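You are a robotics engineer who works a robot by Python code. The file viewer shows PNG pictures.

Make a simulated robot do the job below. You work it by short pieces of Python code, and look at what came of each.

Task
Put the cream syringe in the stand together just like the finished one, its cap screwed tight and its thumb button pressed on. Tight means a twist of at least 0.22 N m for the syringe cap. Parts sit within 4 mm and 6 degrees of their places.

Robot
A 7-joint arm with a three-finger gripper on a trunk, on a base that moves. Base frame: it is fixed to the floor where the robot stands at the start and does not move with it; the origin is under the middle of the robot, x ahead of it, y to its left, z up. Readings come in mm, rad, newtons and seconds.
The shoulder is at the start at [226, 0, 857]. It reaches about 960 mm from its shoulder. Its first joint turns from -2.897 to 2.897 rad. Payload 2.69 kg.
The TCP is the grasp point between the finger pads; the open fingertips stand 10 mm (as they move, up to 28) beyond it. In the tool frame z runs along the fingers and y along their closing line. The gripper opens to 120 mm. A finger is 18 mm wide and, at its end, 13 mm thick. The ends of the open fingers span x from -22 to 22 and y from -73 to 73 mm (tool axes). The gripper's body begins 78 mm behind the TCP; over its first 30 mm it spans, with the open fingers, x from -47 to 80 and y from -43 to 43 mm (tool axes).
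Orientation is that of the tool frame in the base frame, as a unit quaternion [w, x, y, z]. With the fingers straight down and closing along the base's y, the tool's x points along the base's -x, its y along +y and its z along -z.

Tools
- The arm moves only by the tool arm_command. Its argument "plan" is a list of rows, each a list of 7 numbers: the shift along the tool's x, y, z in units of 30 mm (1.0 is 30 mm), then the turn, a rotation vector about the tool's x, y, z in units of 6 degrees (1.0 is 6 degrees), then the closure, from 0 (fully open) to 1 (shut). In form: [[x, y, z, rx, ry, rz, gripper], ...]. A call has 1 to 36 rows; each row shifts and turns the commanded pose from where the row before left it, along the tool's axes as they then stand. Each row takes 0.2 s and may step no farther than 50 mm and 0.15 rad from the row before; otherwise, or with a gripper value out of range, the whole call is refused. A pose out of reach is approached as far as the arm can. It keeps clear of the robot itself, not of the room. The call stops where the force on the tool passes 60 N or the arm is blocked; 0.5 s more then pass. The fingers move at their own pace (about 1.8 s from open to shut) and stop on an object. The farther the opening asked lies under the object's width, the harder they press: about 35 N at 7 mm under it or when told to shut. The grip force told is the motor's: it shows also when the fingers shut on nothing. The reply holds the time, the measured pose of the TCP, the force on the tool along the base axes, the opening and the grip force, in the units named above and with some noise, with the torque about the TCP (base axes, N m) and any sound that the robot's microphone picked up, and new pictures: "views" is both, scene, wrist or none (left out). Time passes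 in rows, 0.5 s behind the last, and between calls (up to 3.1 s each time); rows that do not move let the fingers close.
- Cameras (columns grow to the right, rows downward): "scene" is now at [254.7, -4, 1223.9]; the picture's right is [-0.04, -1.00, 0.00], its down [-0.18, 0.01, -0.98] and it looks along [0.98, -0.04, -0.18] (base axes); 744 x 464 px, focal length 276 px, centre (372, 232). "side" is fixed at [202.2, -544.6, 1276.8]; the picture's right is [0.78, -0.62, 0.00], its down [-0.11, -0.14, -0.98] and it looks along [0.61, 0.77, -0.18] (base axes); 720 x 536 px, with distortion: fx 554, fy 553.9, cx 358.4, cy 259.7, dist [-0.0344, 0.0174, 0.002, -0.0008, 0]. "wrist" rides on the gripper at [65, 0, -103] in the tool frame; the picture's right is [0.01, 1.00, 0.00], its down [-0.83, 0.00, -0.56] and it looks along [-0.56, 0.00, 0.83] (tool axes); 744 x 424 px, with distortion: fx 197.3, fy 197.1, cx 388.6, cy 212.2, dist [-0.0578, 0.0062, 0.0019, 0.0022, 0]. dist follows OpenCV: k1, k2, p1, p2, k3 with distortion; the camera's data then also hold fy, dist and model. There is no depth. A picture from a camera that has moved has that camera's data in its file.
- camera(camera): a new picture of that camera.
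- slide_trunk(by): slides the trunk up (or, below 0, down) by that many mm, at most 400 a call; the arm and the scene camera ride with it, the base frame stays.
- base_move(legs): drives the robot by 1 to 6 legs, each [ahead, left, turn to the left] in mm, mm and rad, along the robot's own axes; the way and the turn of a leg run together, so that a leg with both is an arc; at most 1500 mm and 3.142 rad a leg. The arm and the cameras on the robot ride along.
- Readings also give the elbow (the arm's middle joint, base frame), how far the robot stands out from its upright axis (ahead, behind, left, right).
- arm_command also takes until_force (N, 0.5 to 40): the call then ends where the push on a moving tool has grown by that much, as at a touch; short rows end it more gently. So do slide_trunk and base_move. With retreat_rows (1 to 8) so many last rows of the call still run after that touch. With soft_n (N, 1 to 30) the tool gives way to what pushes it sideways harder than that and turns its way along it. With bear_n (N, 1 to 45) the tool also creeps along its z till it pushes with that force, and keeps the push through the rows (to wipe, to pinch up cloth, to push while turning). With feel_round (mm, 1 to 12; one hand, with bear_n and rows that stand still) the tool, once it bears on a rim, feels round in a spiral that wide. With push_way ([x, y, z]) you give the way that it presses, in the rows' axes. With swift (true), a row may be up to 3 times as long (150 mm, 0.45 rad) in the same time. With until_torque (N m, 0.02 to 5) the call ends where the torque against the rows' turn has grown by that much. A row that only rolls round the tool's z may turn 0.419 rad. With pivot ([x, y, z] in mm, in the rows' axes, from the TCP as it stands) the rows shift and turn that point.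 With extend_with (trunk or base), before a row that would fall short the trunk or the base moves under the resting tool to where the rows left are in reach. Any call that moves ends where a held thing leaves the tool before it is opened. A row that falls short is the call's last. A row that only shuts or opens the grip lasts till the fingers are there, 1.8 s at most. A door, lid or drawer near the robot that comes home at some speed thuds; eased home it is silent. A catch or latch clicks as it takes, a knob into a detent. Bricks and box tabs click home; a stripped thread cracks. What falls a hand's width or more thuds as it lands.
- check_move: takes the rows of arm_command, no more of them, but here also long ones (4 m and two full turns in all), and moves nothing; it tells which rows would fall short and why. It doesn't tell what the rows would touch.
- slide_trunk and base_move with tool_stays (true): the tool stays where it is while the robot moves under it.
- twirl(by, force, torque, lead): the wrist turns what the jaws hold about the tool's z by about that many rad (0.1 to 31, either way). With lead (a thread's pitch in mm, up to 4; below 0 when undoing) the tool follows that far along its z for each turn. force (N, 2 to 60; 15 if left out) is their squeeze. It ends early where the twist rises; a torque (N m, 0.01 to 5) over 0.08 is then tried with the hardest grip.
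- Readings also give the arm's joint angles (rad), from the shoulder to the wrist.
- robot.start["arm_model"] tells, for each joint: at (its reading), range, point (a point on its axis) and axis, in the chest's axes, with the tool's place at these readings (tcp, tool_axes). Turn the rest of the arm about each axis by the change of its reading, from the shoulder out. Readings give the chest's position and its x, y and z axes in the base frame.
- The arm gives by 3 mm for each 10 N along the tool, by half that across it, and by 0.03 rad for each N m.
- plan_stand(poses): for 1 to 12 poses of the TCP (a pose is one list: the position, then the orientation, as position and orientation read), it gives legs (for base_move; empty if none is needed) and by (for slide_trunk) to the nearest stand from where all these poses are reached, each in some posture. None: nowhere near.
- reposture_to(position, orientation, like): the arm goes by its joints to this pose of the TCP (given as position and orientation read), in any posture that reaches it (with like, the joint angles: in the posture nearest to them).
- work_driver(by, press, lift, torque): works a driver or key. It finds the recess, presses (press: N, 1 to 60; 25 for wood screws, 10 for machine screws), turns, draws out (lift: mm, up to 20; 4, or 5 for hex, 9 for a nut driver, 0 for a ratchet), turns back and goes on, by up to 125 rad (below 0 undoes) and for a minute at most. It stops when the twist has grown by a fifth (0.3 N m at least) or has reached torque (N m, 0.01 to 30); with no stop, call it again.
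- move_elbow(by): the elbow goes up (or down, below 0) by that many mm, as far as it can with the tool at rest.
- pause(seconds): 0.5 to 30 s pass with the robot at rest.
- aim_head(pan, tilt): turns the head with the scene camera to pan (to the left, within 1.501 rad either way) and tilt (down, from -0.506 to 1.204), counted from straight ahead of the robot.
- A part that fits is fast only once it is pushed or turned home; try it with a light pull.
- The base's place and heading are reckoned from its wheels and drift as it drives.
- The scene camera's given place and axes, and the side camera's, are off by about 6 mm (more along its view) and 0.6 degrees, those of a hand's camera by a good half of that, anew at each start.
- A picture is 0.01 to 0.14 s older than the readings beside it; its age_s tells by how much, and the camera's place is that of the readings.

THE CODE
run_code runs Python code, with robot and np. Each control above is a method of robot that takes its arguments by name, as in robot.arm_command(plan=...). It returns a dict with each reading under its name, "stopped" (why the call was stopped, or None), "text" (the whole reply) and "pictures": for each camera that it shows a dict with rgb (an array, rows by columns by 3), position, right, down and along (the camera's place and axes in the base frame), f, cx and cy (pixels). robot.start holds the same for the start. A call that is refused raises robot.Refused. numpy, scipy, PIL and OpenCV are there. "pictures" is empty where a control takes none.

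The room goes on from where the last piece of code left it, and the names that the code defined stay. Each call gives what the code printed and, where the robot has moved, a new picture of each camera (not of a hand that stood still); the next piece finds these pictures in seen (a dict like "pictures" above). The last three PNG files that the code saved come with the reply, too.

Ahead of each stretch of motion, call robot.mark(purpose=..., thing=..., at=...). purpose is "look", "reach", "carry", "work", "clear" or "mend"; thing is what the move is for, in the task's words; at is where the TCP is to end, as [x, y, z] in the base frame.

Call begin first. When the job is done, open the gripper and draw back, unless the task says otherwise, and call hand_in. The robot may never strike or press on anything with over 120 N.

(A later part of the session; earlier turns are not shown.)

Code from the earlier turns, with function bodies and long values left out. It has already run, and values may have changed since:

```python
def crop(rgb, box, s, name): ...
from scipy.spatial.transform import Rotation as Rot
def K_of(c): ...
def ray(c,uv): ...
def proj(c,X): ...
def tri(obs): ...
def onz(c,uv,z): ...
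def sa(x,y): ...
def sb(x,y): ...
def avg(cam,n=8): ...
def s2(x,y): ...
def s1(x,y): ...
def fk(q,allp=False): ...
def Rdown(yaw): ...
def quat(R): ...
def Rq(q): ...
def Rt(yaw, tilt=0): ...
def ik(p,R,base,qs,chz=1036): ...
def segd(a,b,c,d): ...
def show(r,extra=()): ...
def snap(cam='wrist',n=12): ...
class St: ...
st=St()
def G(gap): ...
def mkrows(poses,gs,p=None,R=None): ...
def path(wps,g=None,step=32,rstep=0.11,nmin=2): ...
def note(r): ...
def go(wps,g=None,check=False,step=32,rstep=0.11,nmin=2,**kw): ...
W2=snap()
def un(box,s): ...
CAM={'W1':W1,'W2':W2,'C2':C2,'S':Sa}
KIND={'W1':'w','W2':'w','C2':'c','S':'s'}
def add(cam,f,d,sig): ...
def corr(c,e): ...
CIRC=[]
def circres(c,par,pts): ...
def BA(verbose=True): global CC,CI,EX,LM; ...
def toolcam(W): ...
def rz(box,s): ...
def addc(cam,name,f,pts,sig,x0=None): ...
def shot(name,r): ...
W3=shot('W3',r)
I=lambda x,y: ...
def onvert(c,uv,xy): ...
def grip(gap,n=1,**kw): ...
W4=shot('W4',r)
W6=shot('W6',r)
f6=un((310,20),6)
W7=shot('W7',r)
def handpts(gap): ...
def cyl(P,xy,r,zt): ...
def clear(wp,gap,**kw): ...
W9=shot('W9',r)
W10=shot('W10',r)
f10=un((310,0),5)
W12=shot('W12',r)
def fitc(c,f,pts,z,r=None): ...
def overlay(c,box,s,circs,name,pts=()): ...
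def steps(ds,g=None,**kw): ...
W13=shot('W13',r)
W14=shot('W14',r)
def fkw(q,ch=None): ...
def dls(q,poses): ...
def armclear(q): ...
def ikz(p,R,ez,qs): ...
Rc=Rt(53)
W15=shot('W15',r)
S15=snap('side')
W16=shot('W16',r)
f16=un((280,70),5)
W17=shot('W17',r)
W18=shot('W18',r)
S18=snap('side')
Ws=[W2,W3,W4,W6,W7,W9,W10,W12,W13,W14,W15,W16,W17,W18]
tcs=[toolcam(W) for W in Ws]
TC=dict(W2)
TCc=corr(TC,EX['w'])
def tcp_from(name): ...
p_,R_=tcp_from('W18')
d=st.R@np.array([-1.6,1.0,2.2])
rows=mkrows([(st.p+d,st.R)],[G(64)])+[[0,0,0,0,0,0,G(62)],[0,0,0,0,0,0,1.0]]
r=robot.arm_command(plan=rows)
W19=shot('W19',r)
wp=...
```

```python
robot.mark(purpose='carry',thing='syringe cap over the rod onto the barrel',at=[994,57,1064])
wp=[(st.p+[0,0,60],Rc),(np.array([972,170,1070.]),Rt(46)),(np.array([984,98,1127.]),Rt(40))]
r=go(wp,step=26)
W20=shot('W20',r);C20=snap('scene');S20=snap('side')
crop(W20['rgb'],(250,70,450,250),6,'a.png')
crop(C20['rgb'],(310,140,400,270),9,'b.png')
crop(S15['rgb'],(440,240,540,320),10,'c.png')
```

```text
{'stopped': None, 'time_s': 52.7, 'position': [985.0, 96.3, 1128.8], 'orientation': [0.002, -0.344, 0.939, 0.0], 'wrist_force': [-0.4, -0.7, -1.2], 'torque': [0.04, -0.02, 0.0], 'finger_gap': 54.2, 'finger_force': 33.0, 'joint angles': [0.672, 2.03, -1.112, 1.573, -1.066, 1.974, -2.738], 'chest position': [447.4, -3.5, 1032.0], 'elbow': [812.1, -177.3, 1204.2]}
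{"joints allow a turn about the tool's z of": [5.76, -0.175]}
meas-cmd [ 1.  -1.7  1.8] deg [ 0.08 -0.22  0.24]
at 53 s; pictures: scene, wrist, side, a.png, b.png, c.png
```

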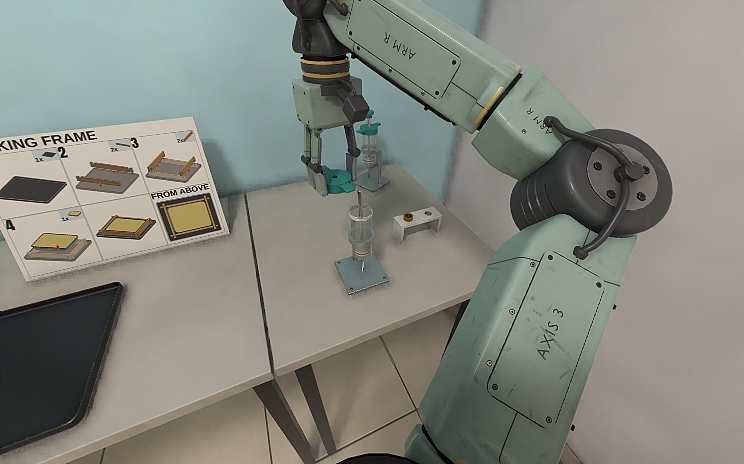

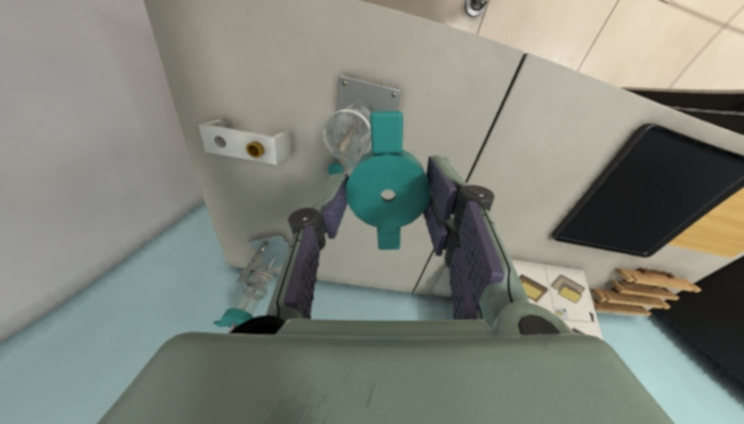

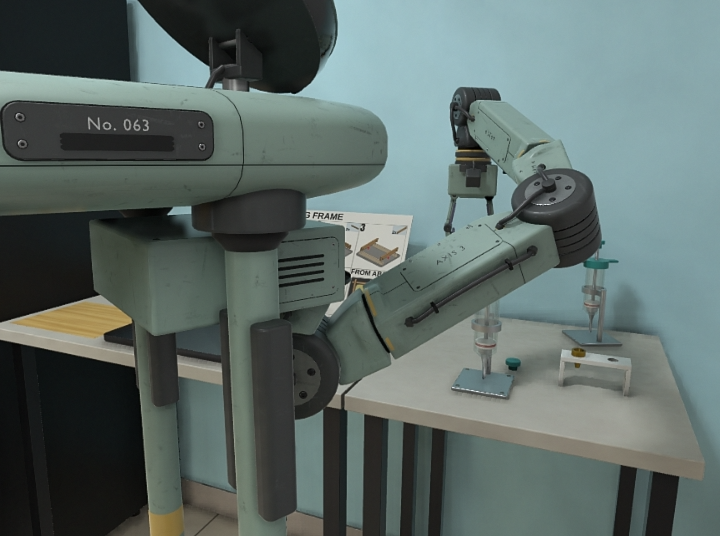

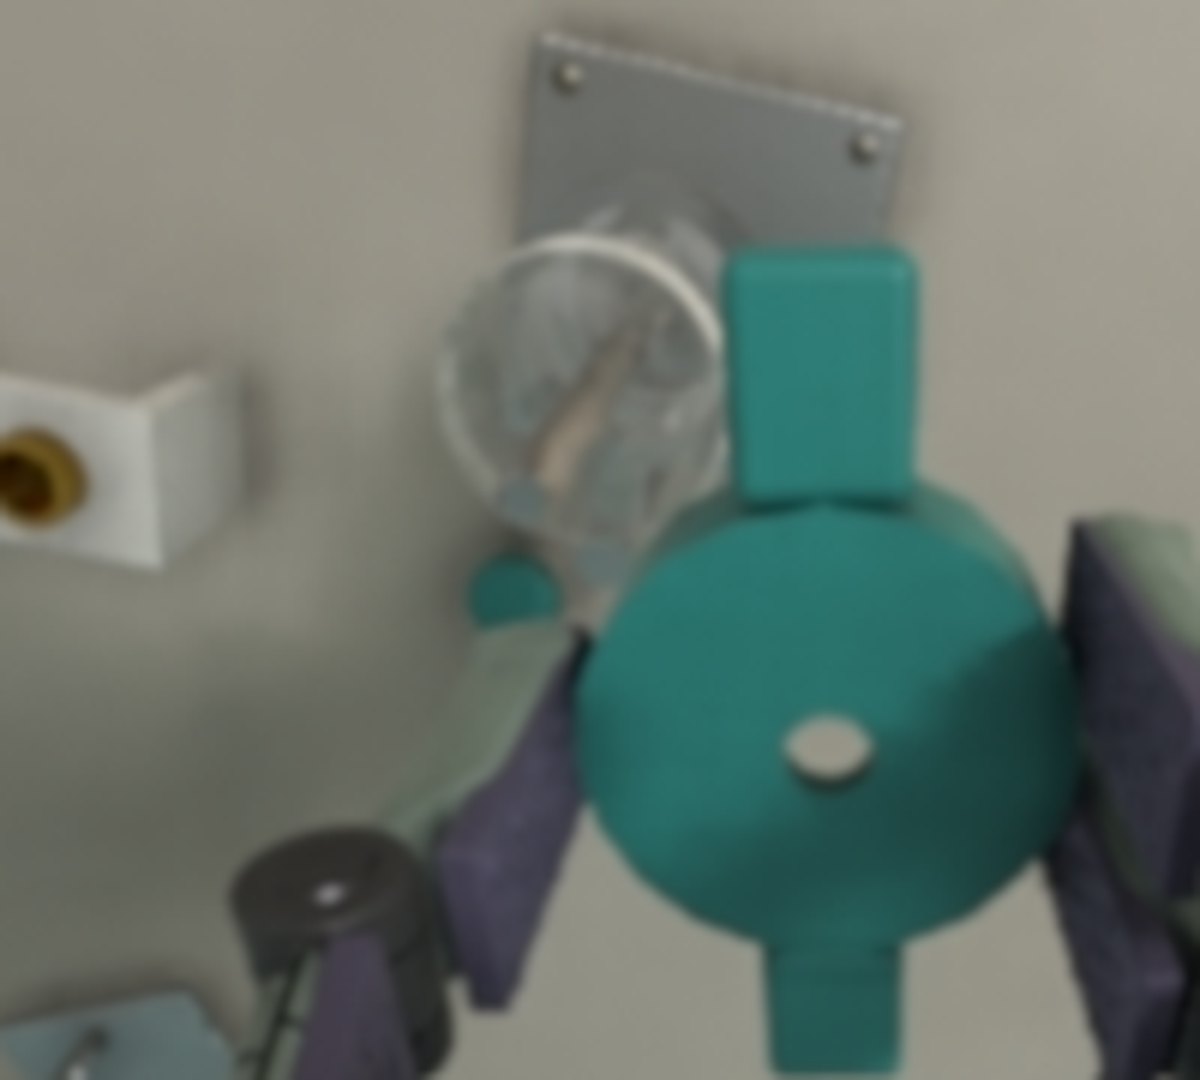

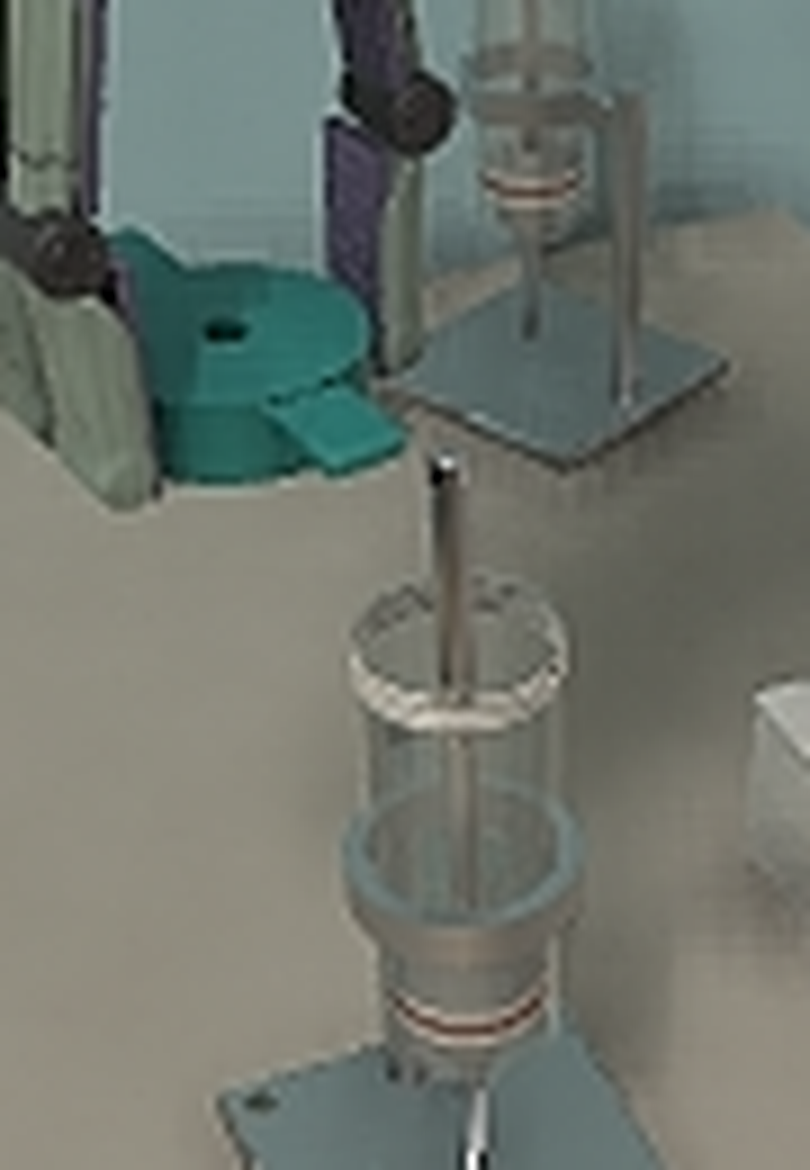

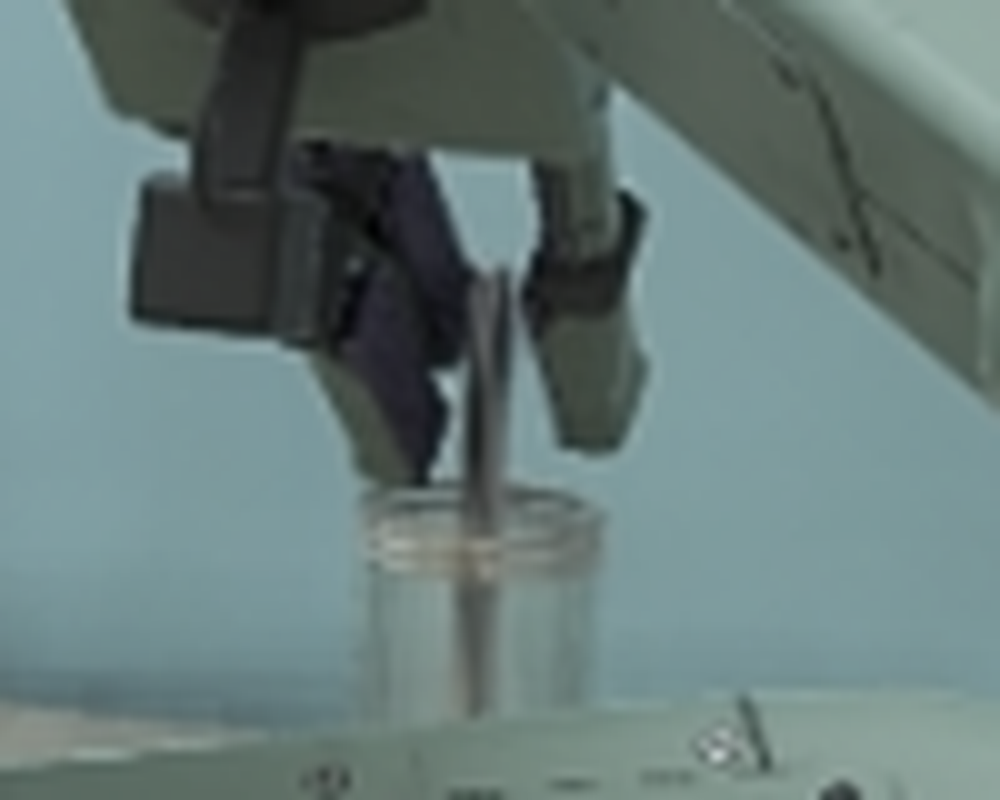

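```python
f20=un((250,70),6);fc20=un((310,140),9)
CAM['C20']=C20;KIND['C20']='c'
add('W20',f20,{'rod2':(523,499),'hole20':(828,753),'s2':(568,77),'s1':(865,147),'gold':(28,481),'r1':(144,403),'r4':(162,569)},0.4)
add('C20',fc20,{'rod2':(446,465),'hole20':(226,331),'s4':(260,1101)},0.35)
addc('C20','ring',fc20,[(342,862),(584,862),(463,932),(380,912),(546,912)],0.4)
addc('W20','mouth',f20,[(590,253),(445,380),(490,500),(690,300),(490,280)],0.7)
add('W15',f10,{'rod2':(395,1097)},0.4)
add('S',un((440,240),10),{'rod2':(490,271)},0.4)
BA(False);print(EX['w']);print({k:LM[k] for k in ('rod2','hole20','noztop')},CI)
TCc=corr(TC,EX['w']);p_,R_=tcp_from('W20');print('tcp vis/fk/meas/cmd',p_,fkw(st.q)[0],st.mp,st.p)
print('hole in tool',R_.T@(LM['hole20']-p_),'rod in tool',R_.T@(LM['rod2']-p_))
for z in (10,11,12): print(onz(TCc,f20(828,753),z),fitc(TCc,f20,[(577,725),(1080,725),(828,506),(650,570),(1005,570),(680,897),(978,897)],z))
print('d',LM['rod2']-LM['hole20'])
```

```text
[ 0.993 -0.159  2.542 -0.449  0.083  0.004]
{'rod2': array([ 994.744,   57.598, 1086.169]), 'hole20': array([ 983.363,   97.206, 1119.616]), 'noztop': array([993.707,  55.844, 937.222])} {'capc': array([969.997, 183.393, 878.029,  27.511]), 'mouth': array([ 993.213,   56.624, 1043.551,   21.081]), 'pis': array([1047.04 ,  -31.187,  873.44 ,   18.785]), 'ring': array([994.453,  56.337, 984.304,  26.777])}
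tcp vis/fk/meas/cmd [ 984.237   97.819 1128.943] [ 985.553   97.55  1128.458] [ 985.    96.3 1128.8] [ 984.   98. 1127.]
hole in tool [1.081 0.102 9.325] rod in tool [ 18.106 -37.443  42.755]
[ 0.74   0.066 10.   ] (array([ 1.39,  0.08, 26.46]), np.float64(0.32))
[ 0.179  0.064 11.   ] (array([ 0.84,  0.08, 26.7 ]), np.float64(0.32))
[-0.382  0.062 12.   ] (array([ 0.28,  0.07, 26.94]), np.float64(0.32))
d [ 11.382 -39.608 -33.447]
at 53 s; pictures: none, as the robot has not moved
```

```python
p=st.p.copy()
r=go([(p+[9.5,-35,-7],st.R),(p+[10.8,-40,-26],st.R)],step=12)
W21=shot('W21',r);C21=snap('scene');S21=snap('side')
w=corr(W21,EX['w'])
crop(W21['rgb'],(368,176,408,216),20,'a.png')
overlay(corr(C21,EX['c']),(320,150,400,260),11,[((993.8,56.5,1043.4,21),(255,0,0))],'b.png',[((994.6,57.5,z),(255,255,0)) for z in (1093,1060)])
crop(W21['rgb'],(290,70,490,250),6,'c.png')
print(fkw(st.q)[0])
```

```text
{'stopped': None, 'time_s': 54.3, 'position': [994.5, 58.4, 1102.1], 'orientation': [0.002, -0.344, 0.939, 0.0], 'wrist_force': [-0.6, -0.3, 0.1], 'torque': [-0.04, 0.01, 0.01], 'finger_gap': 54.2, 'finger_force': 33.6, 'joint angles': [0.766, 1.974, -1.122, 1.632, -1.108, 1.951, -2.806], 'chest position': [447.4, -3.6, 1032.0], 'elbow': [802.4, -209.9, 1189.0]}
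{"joints allow a turn about the tool's z of": [5.76, -0.175]}
meas-cmd [-0.3  0.4  1.1] deg [ 0.08 -0.22  0.24]
[ 995.471   57.866 1101.427]
at 54 s; pictures: scene, wrist, side, a.png, b.png, c.png
```

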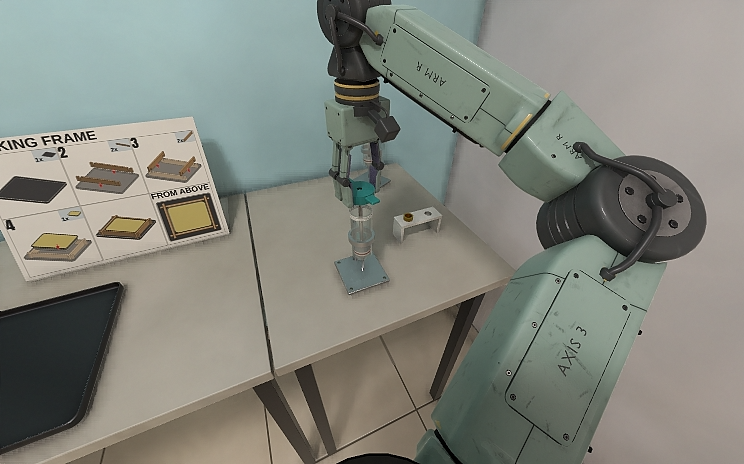

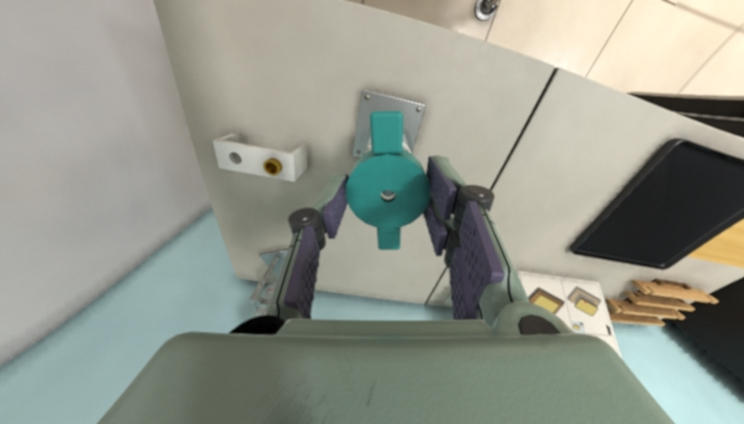

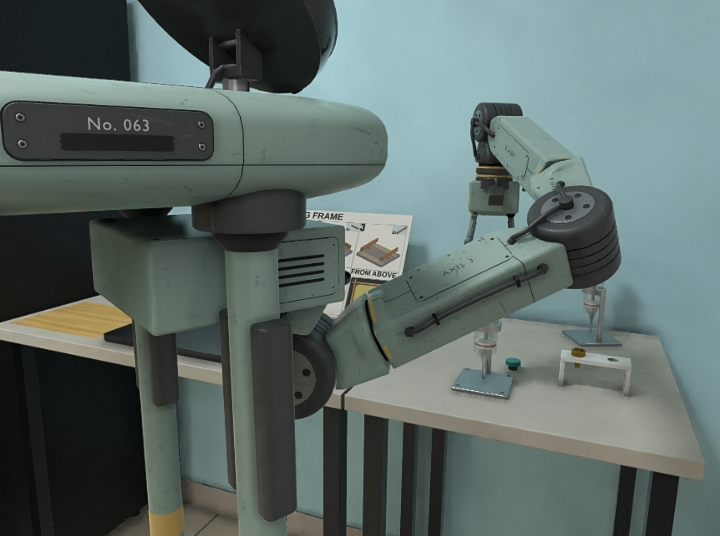

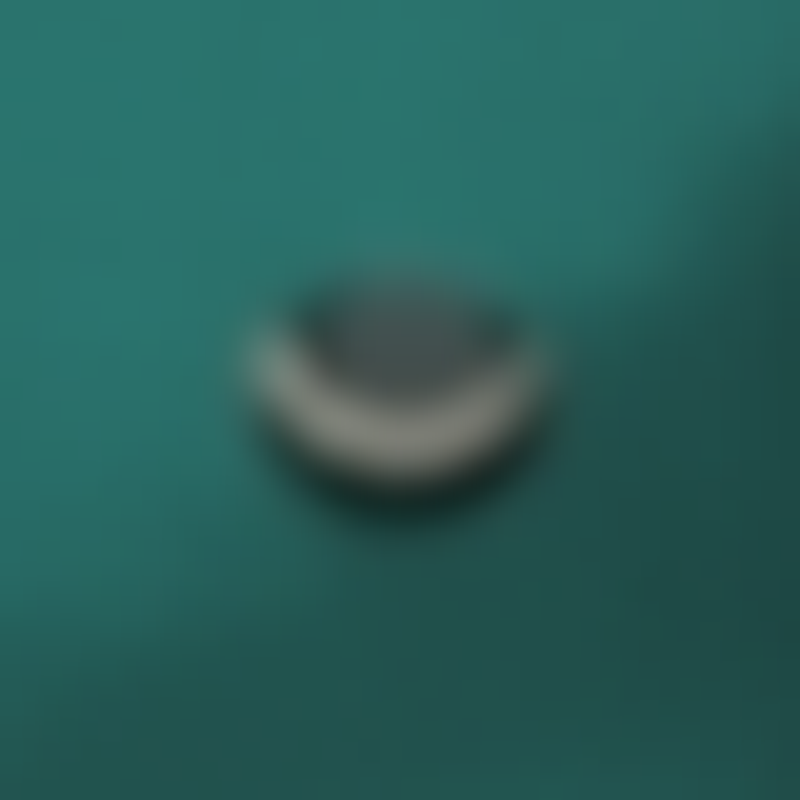

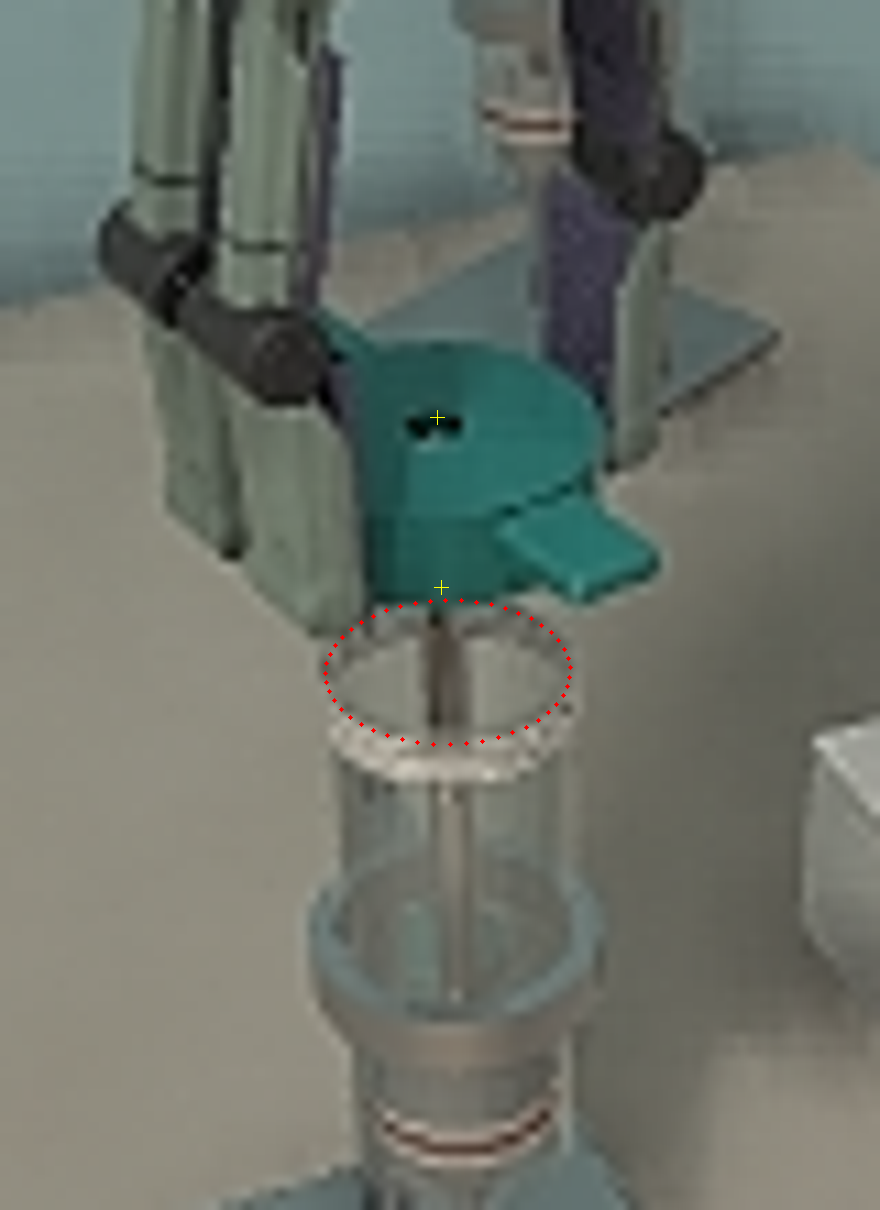

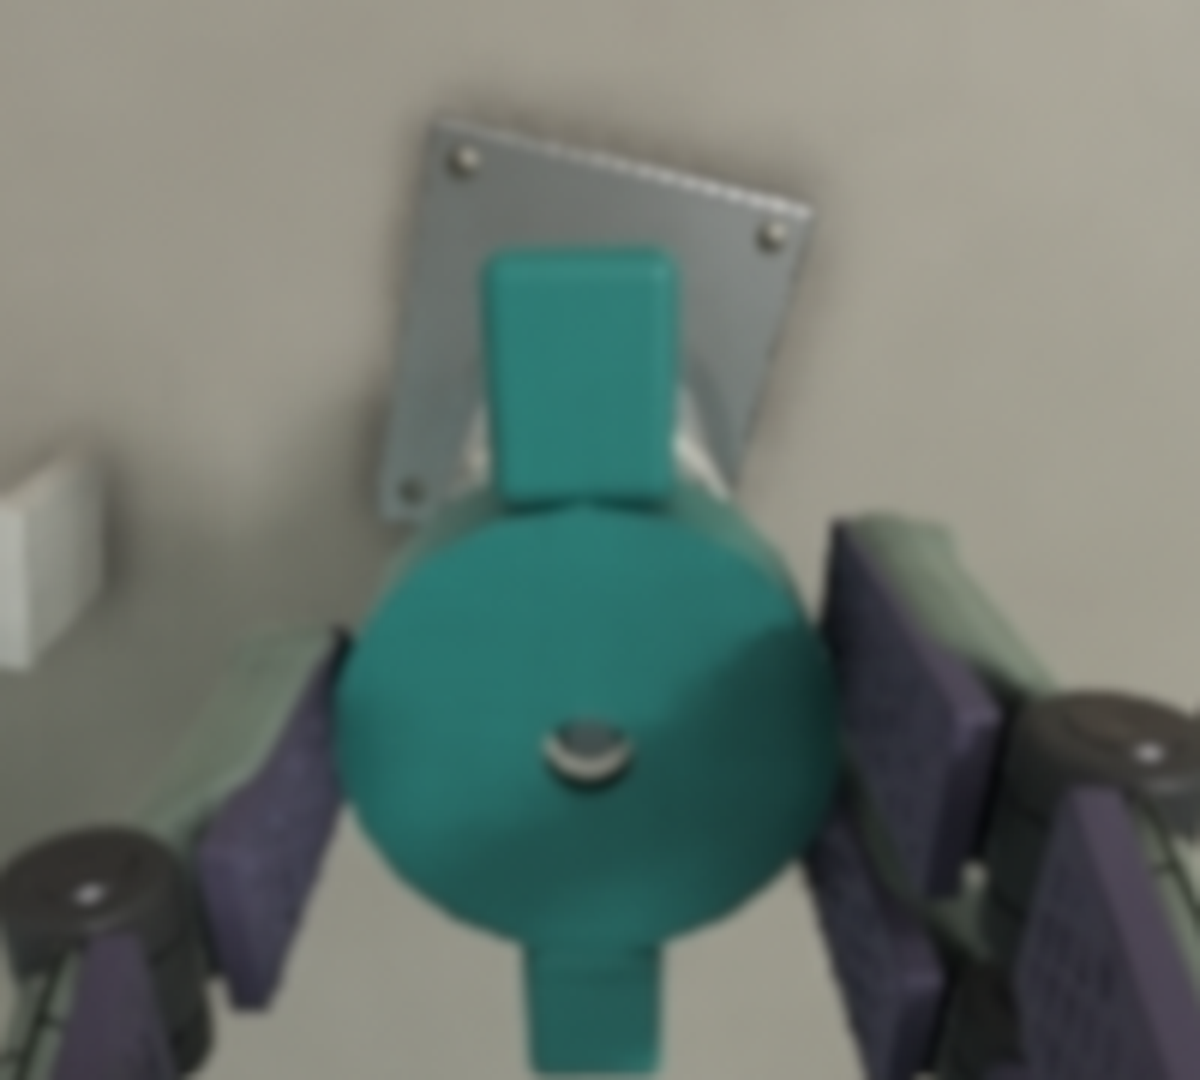

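```python
CAM.pop('W21')
p0=st.p.copy()
ds=[[0,0,-2]]*4+[[-0.15,-0.25,-5]]*4+[[0,0,-1.7]]*11
r=steps(ds,until_force=3)
W22=shot('W22',r);C22=snap('scene');CAM.pop('W22')
overlay(corr(C22,EX['c']),(320,150,400,260),11,[((993.8,56.5,1043.4,21),(255,0,0))],'b.png',[((993.8,56.5,z),(255,255,0)) for z in (1085,1050)])
crop(W22['rgb'],(290,70,490,250),6,'c.png')
print(fkw(st.q)[0])
```

```text
{'stopped': "stopped in row 10: the force on the tool changed by as much as was asked; the commanded pose now lies on the row's line, as far along as the tool got", 'time_s': 56.8, 'position': [994.8, 57.6, 1074.2], 'orientation': [0.002, -0.344, 0.939, 0.0], 'wrist_force': [0.4, 0.5, -0.1], 'torque': [-0.02, -0.01, -0.03], 'finger_gap': 54.2, 'finger_force': 32.9, 'joint angles': [0.784, 1.93, -1.145, 1.696, -1.136, 1.915, -2.787], 'chest position': [447.3, -3.5, 1032.0], 'elbow': [799.0, -218.8, 1175.0]}
{"joints allow a turn about the tool's z of": [5.76, -0.175], 'stopped in row 10': "the force on the tool changed by as much as was asked; the commanded pose now lies on the row's line, as far along as the tool got"}
meas-cmd [0. 0. 0.] deg [ 0.08 -0.22  0.24]
[ 994.892   56.659 1073.166]
at 57 s; pictures: scene, wrist, side, b.png, c.png
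```

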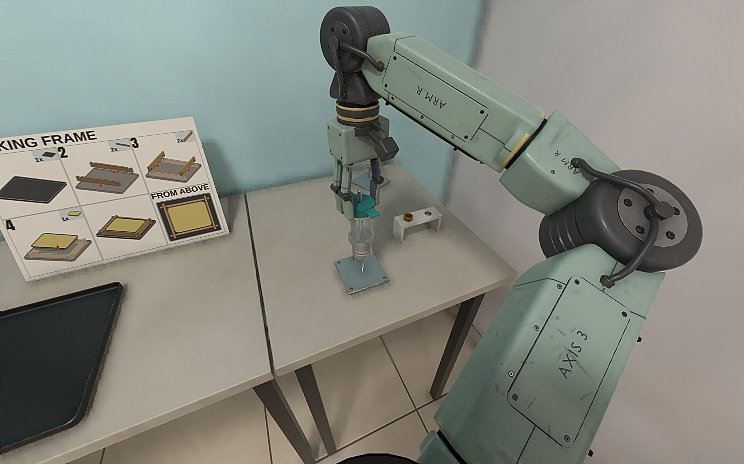

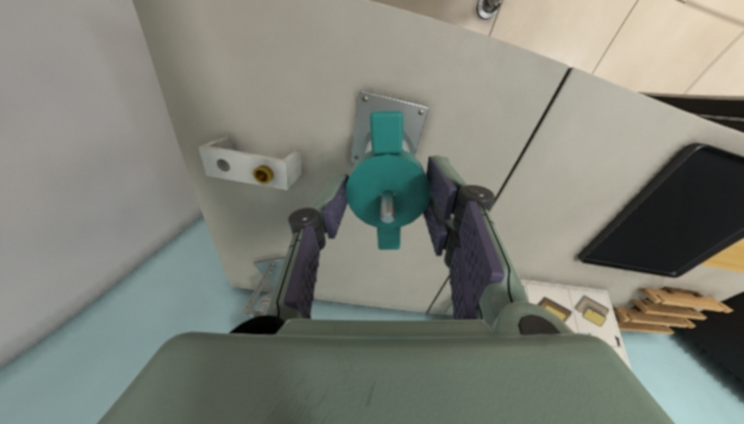

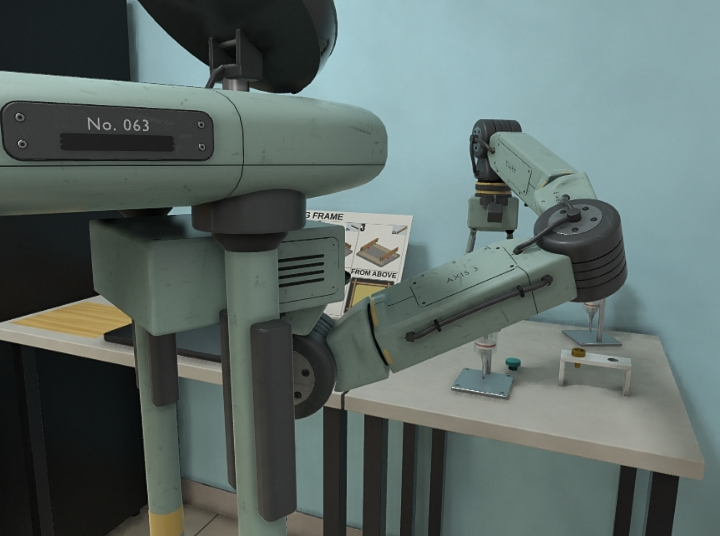

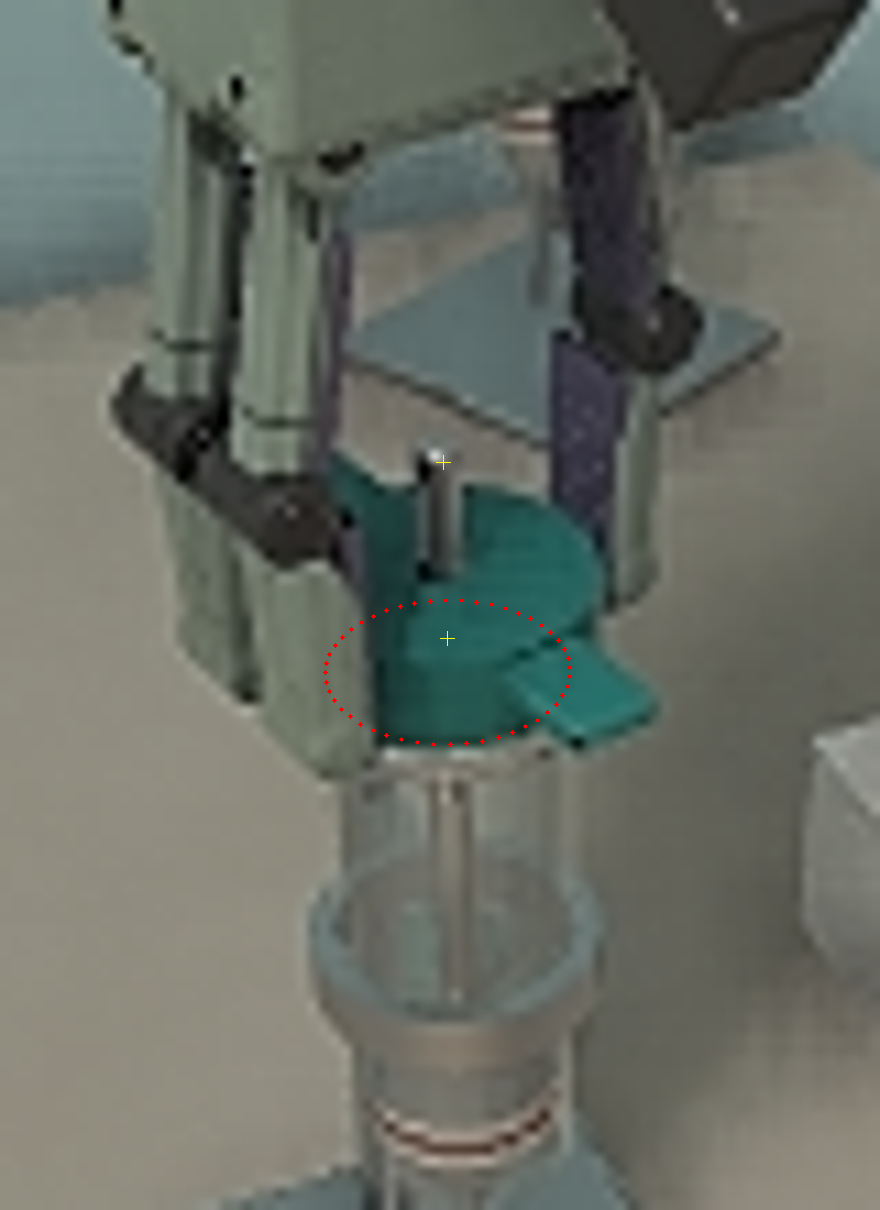

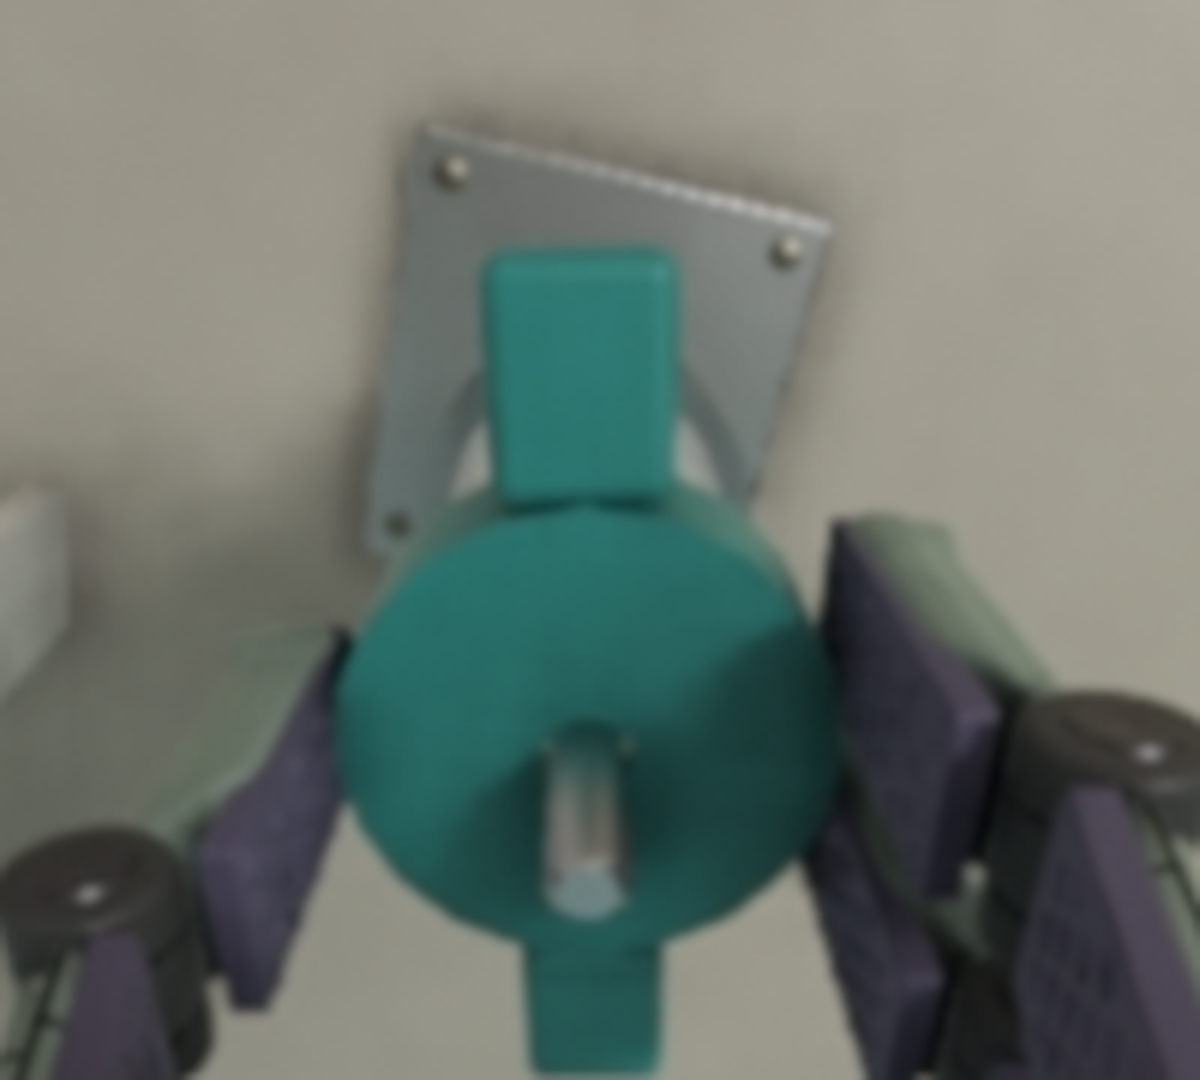

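```python
f22=un((290,70),6)
CAM['W22']=W22
add('W22',f22,{'s2':(451,173),'s1':(786,253),'s3':(398,525)},0.4)
addc('W22','ring',f22,[(478,372),(690,372),(445,430),(730,430),(748,490)],0.6)
BA(False);TCc=corr(TC,EX['w']);p_,R_=tcp_from('W22');print('tcp',p_,'cap centre',p_+R_@[0.5,0.05,27],CI)
print(np.degrees(Rot.from_matrix(R_@st.R.T).as_rotvec()))
crop(C22['rgb'],(335,185,385,265),16,'a.png')
crop(C20['rgb'],(335,185,385,265),16,'b.png')
crop(W22['rgb'],(350,115,426,175),16,'c.png')
```

```text
tcp [ 993.174   56.64  1074.272] cap centre [ 992.883   56.417 1047.27 ] {'capc': array([969.924, 183.361, 878.485,  27.504]), 'mouth': array([ 993.222,   56.538, 1043.949,   21.093]), 'pis': array([1047.003,  -31.25 ,  873.885,   18.796]), 'ring': array([993.79 ,  55.927, 985.148,  26.71 ])}
[ 0.131 -0.259  0.271]
at 57 s; pictures: a.png, b.png, c.png
```

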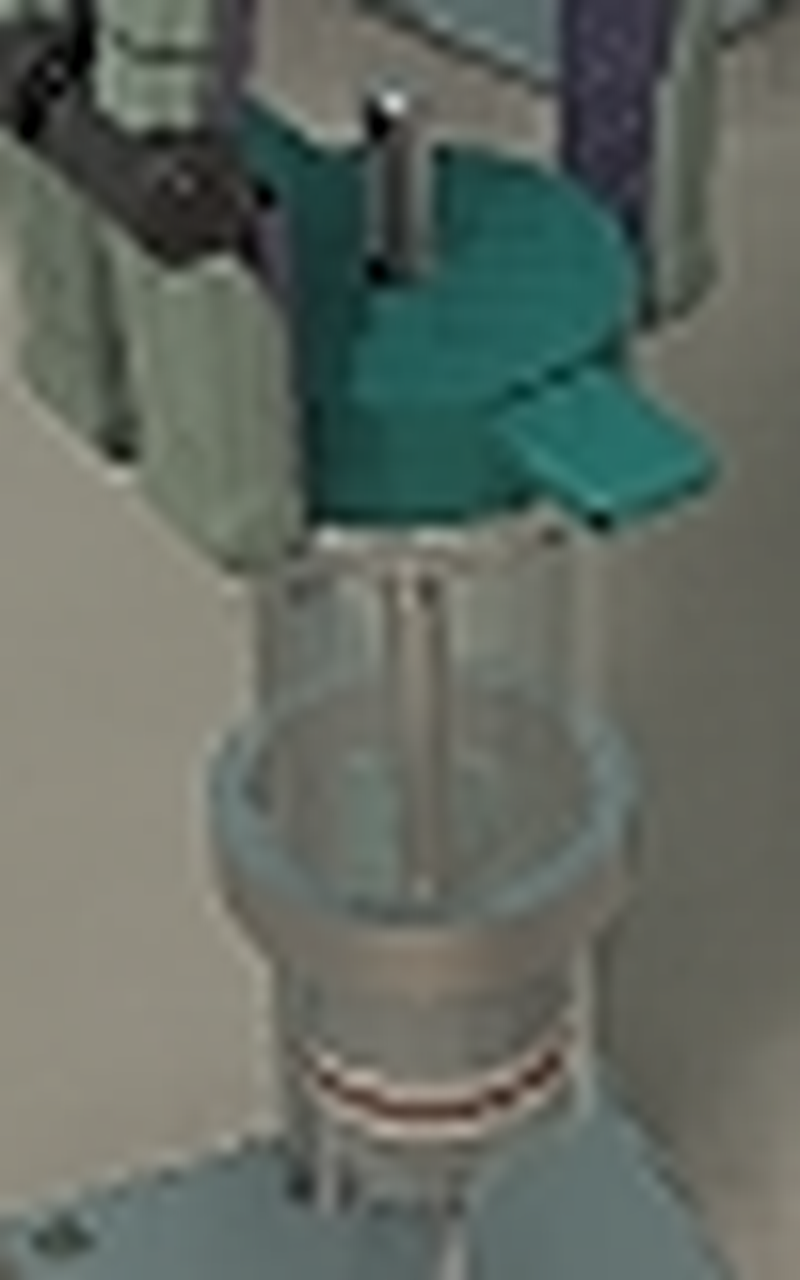

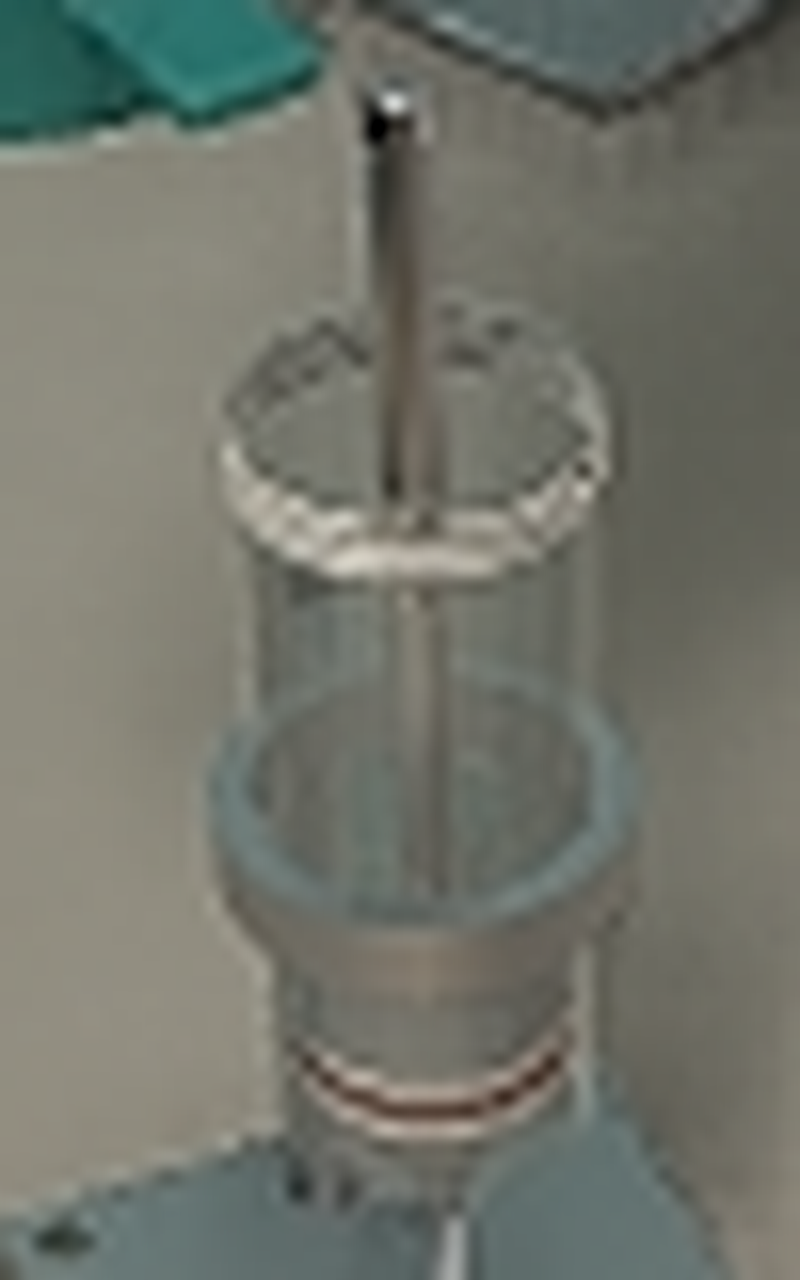

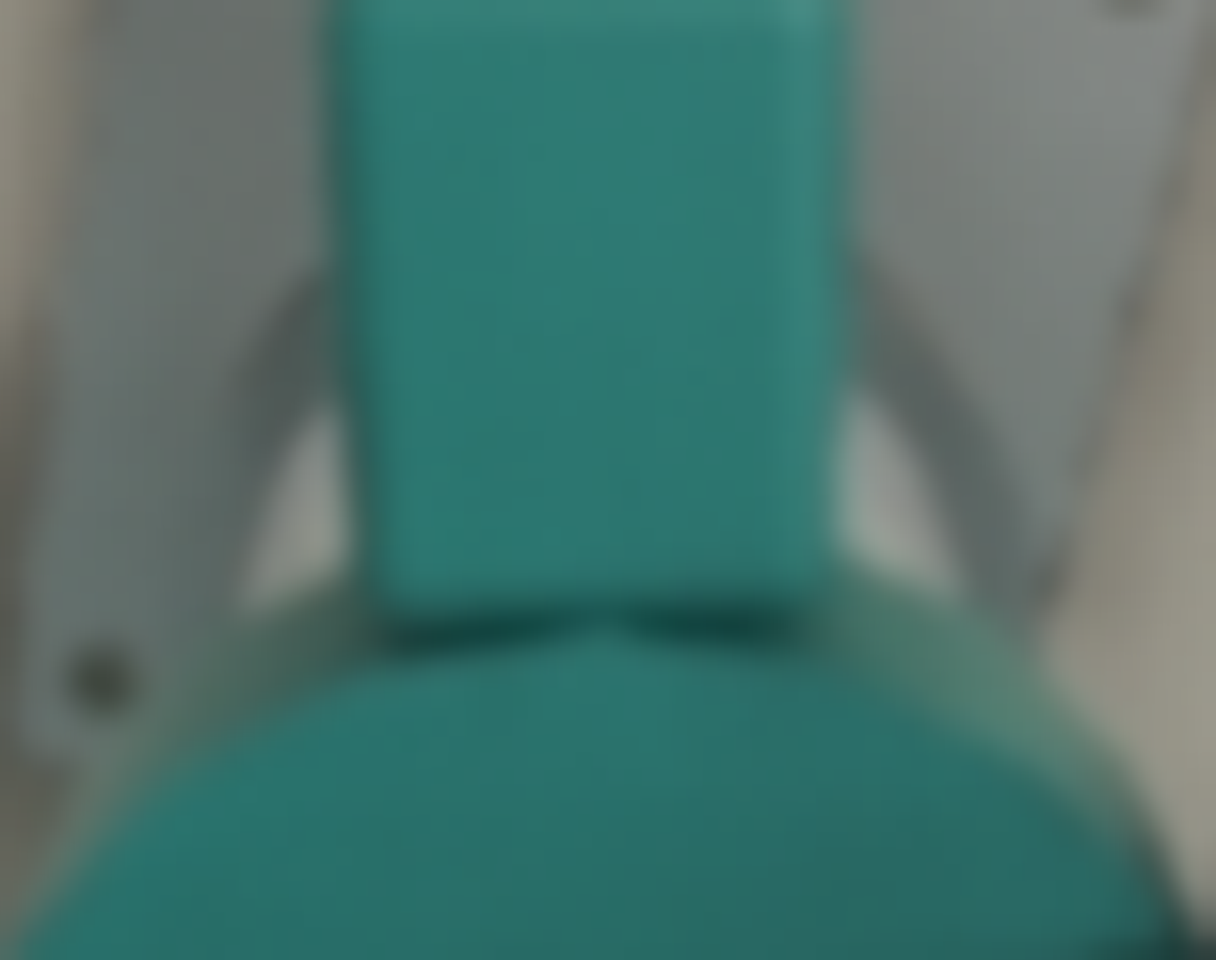

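```python
CIRC[:]=[c for c in CIRC if c[0]!='W22']
st.p=np.array([994.2,57.0,1072.6])
r=steps([[-0.9,-0.9,0]]+[[0,0,-1.5]]*10,until_force=4)
W23=shot('W23',r);C23=snap('scene');CAM.pop('W23')
crop(C23['rgb'],(335,185,385,265),16,'a.png')
crop(W23['rgb'],(290,70,490,250),6,'c.png')
print(fkw(st.q)[0])
```

```text
{'stopped': "stopped in row 5: the force on the tool changed by as much as was asked; the commanded pose now lies on the row's line, as far along as the tool got", 'time_s': 58.3, 'position': [994.2, 56.3, 1070.8], 'orientation': [0.002, -0.344, 0.939, -0.001], 'wrist_force': [0.9, 0.2, -0.8], 'torque': [-0.03, -0.04, -0.02], 'finger_gap': 54.2, 'finger_force': 33.6, 'joint angles': [0.789, 1.927, -1.147, 1.705, -1.14, 1.911, -2.786], 'chest position': [447.3, -3.5, 1032.0], 'elbow': [804.3, -222.3, 1167.9]}
{"joints allow a turn about the tool's z of": [5.76, -0.175], 'stopped in row 5': "the force on the tool changed by as much as was asked; the commanded pose now lies on the row's line, as far along as the tool got"}
meas-cmd [0. 0. 0.] deg [-0.03 -0.25  0.24]
[ 994.547   55.472 1070.503]
at 58 s; pictures: scene, wrist, side, a.png, c.png
```

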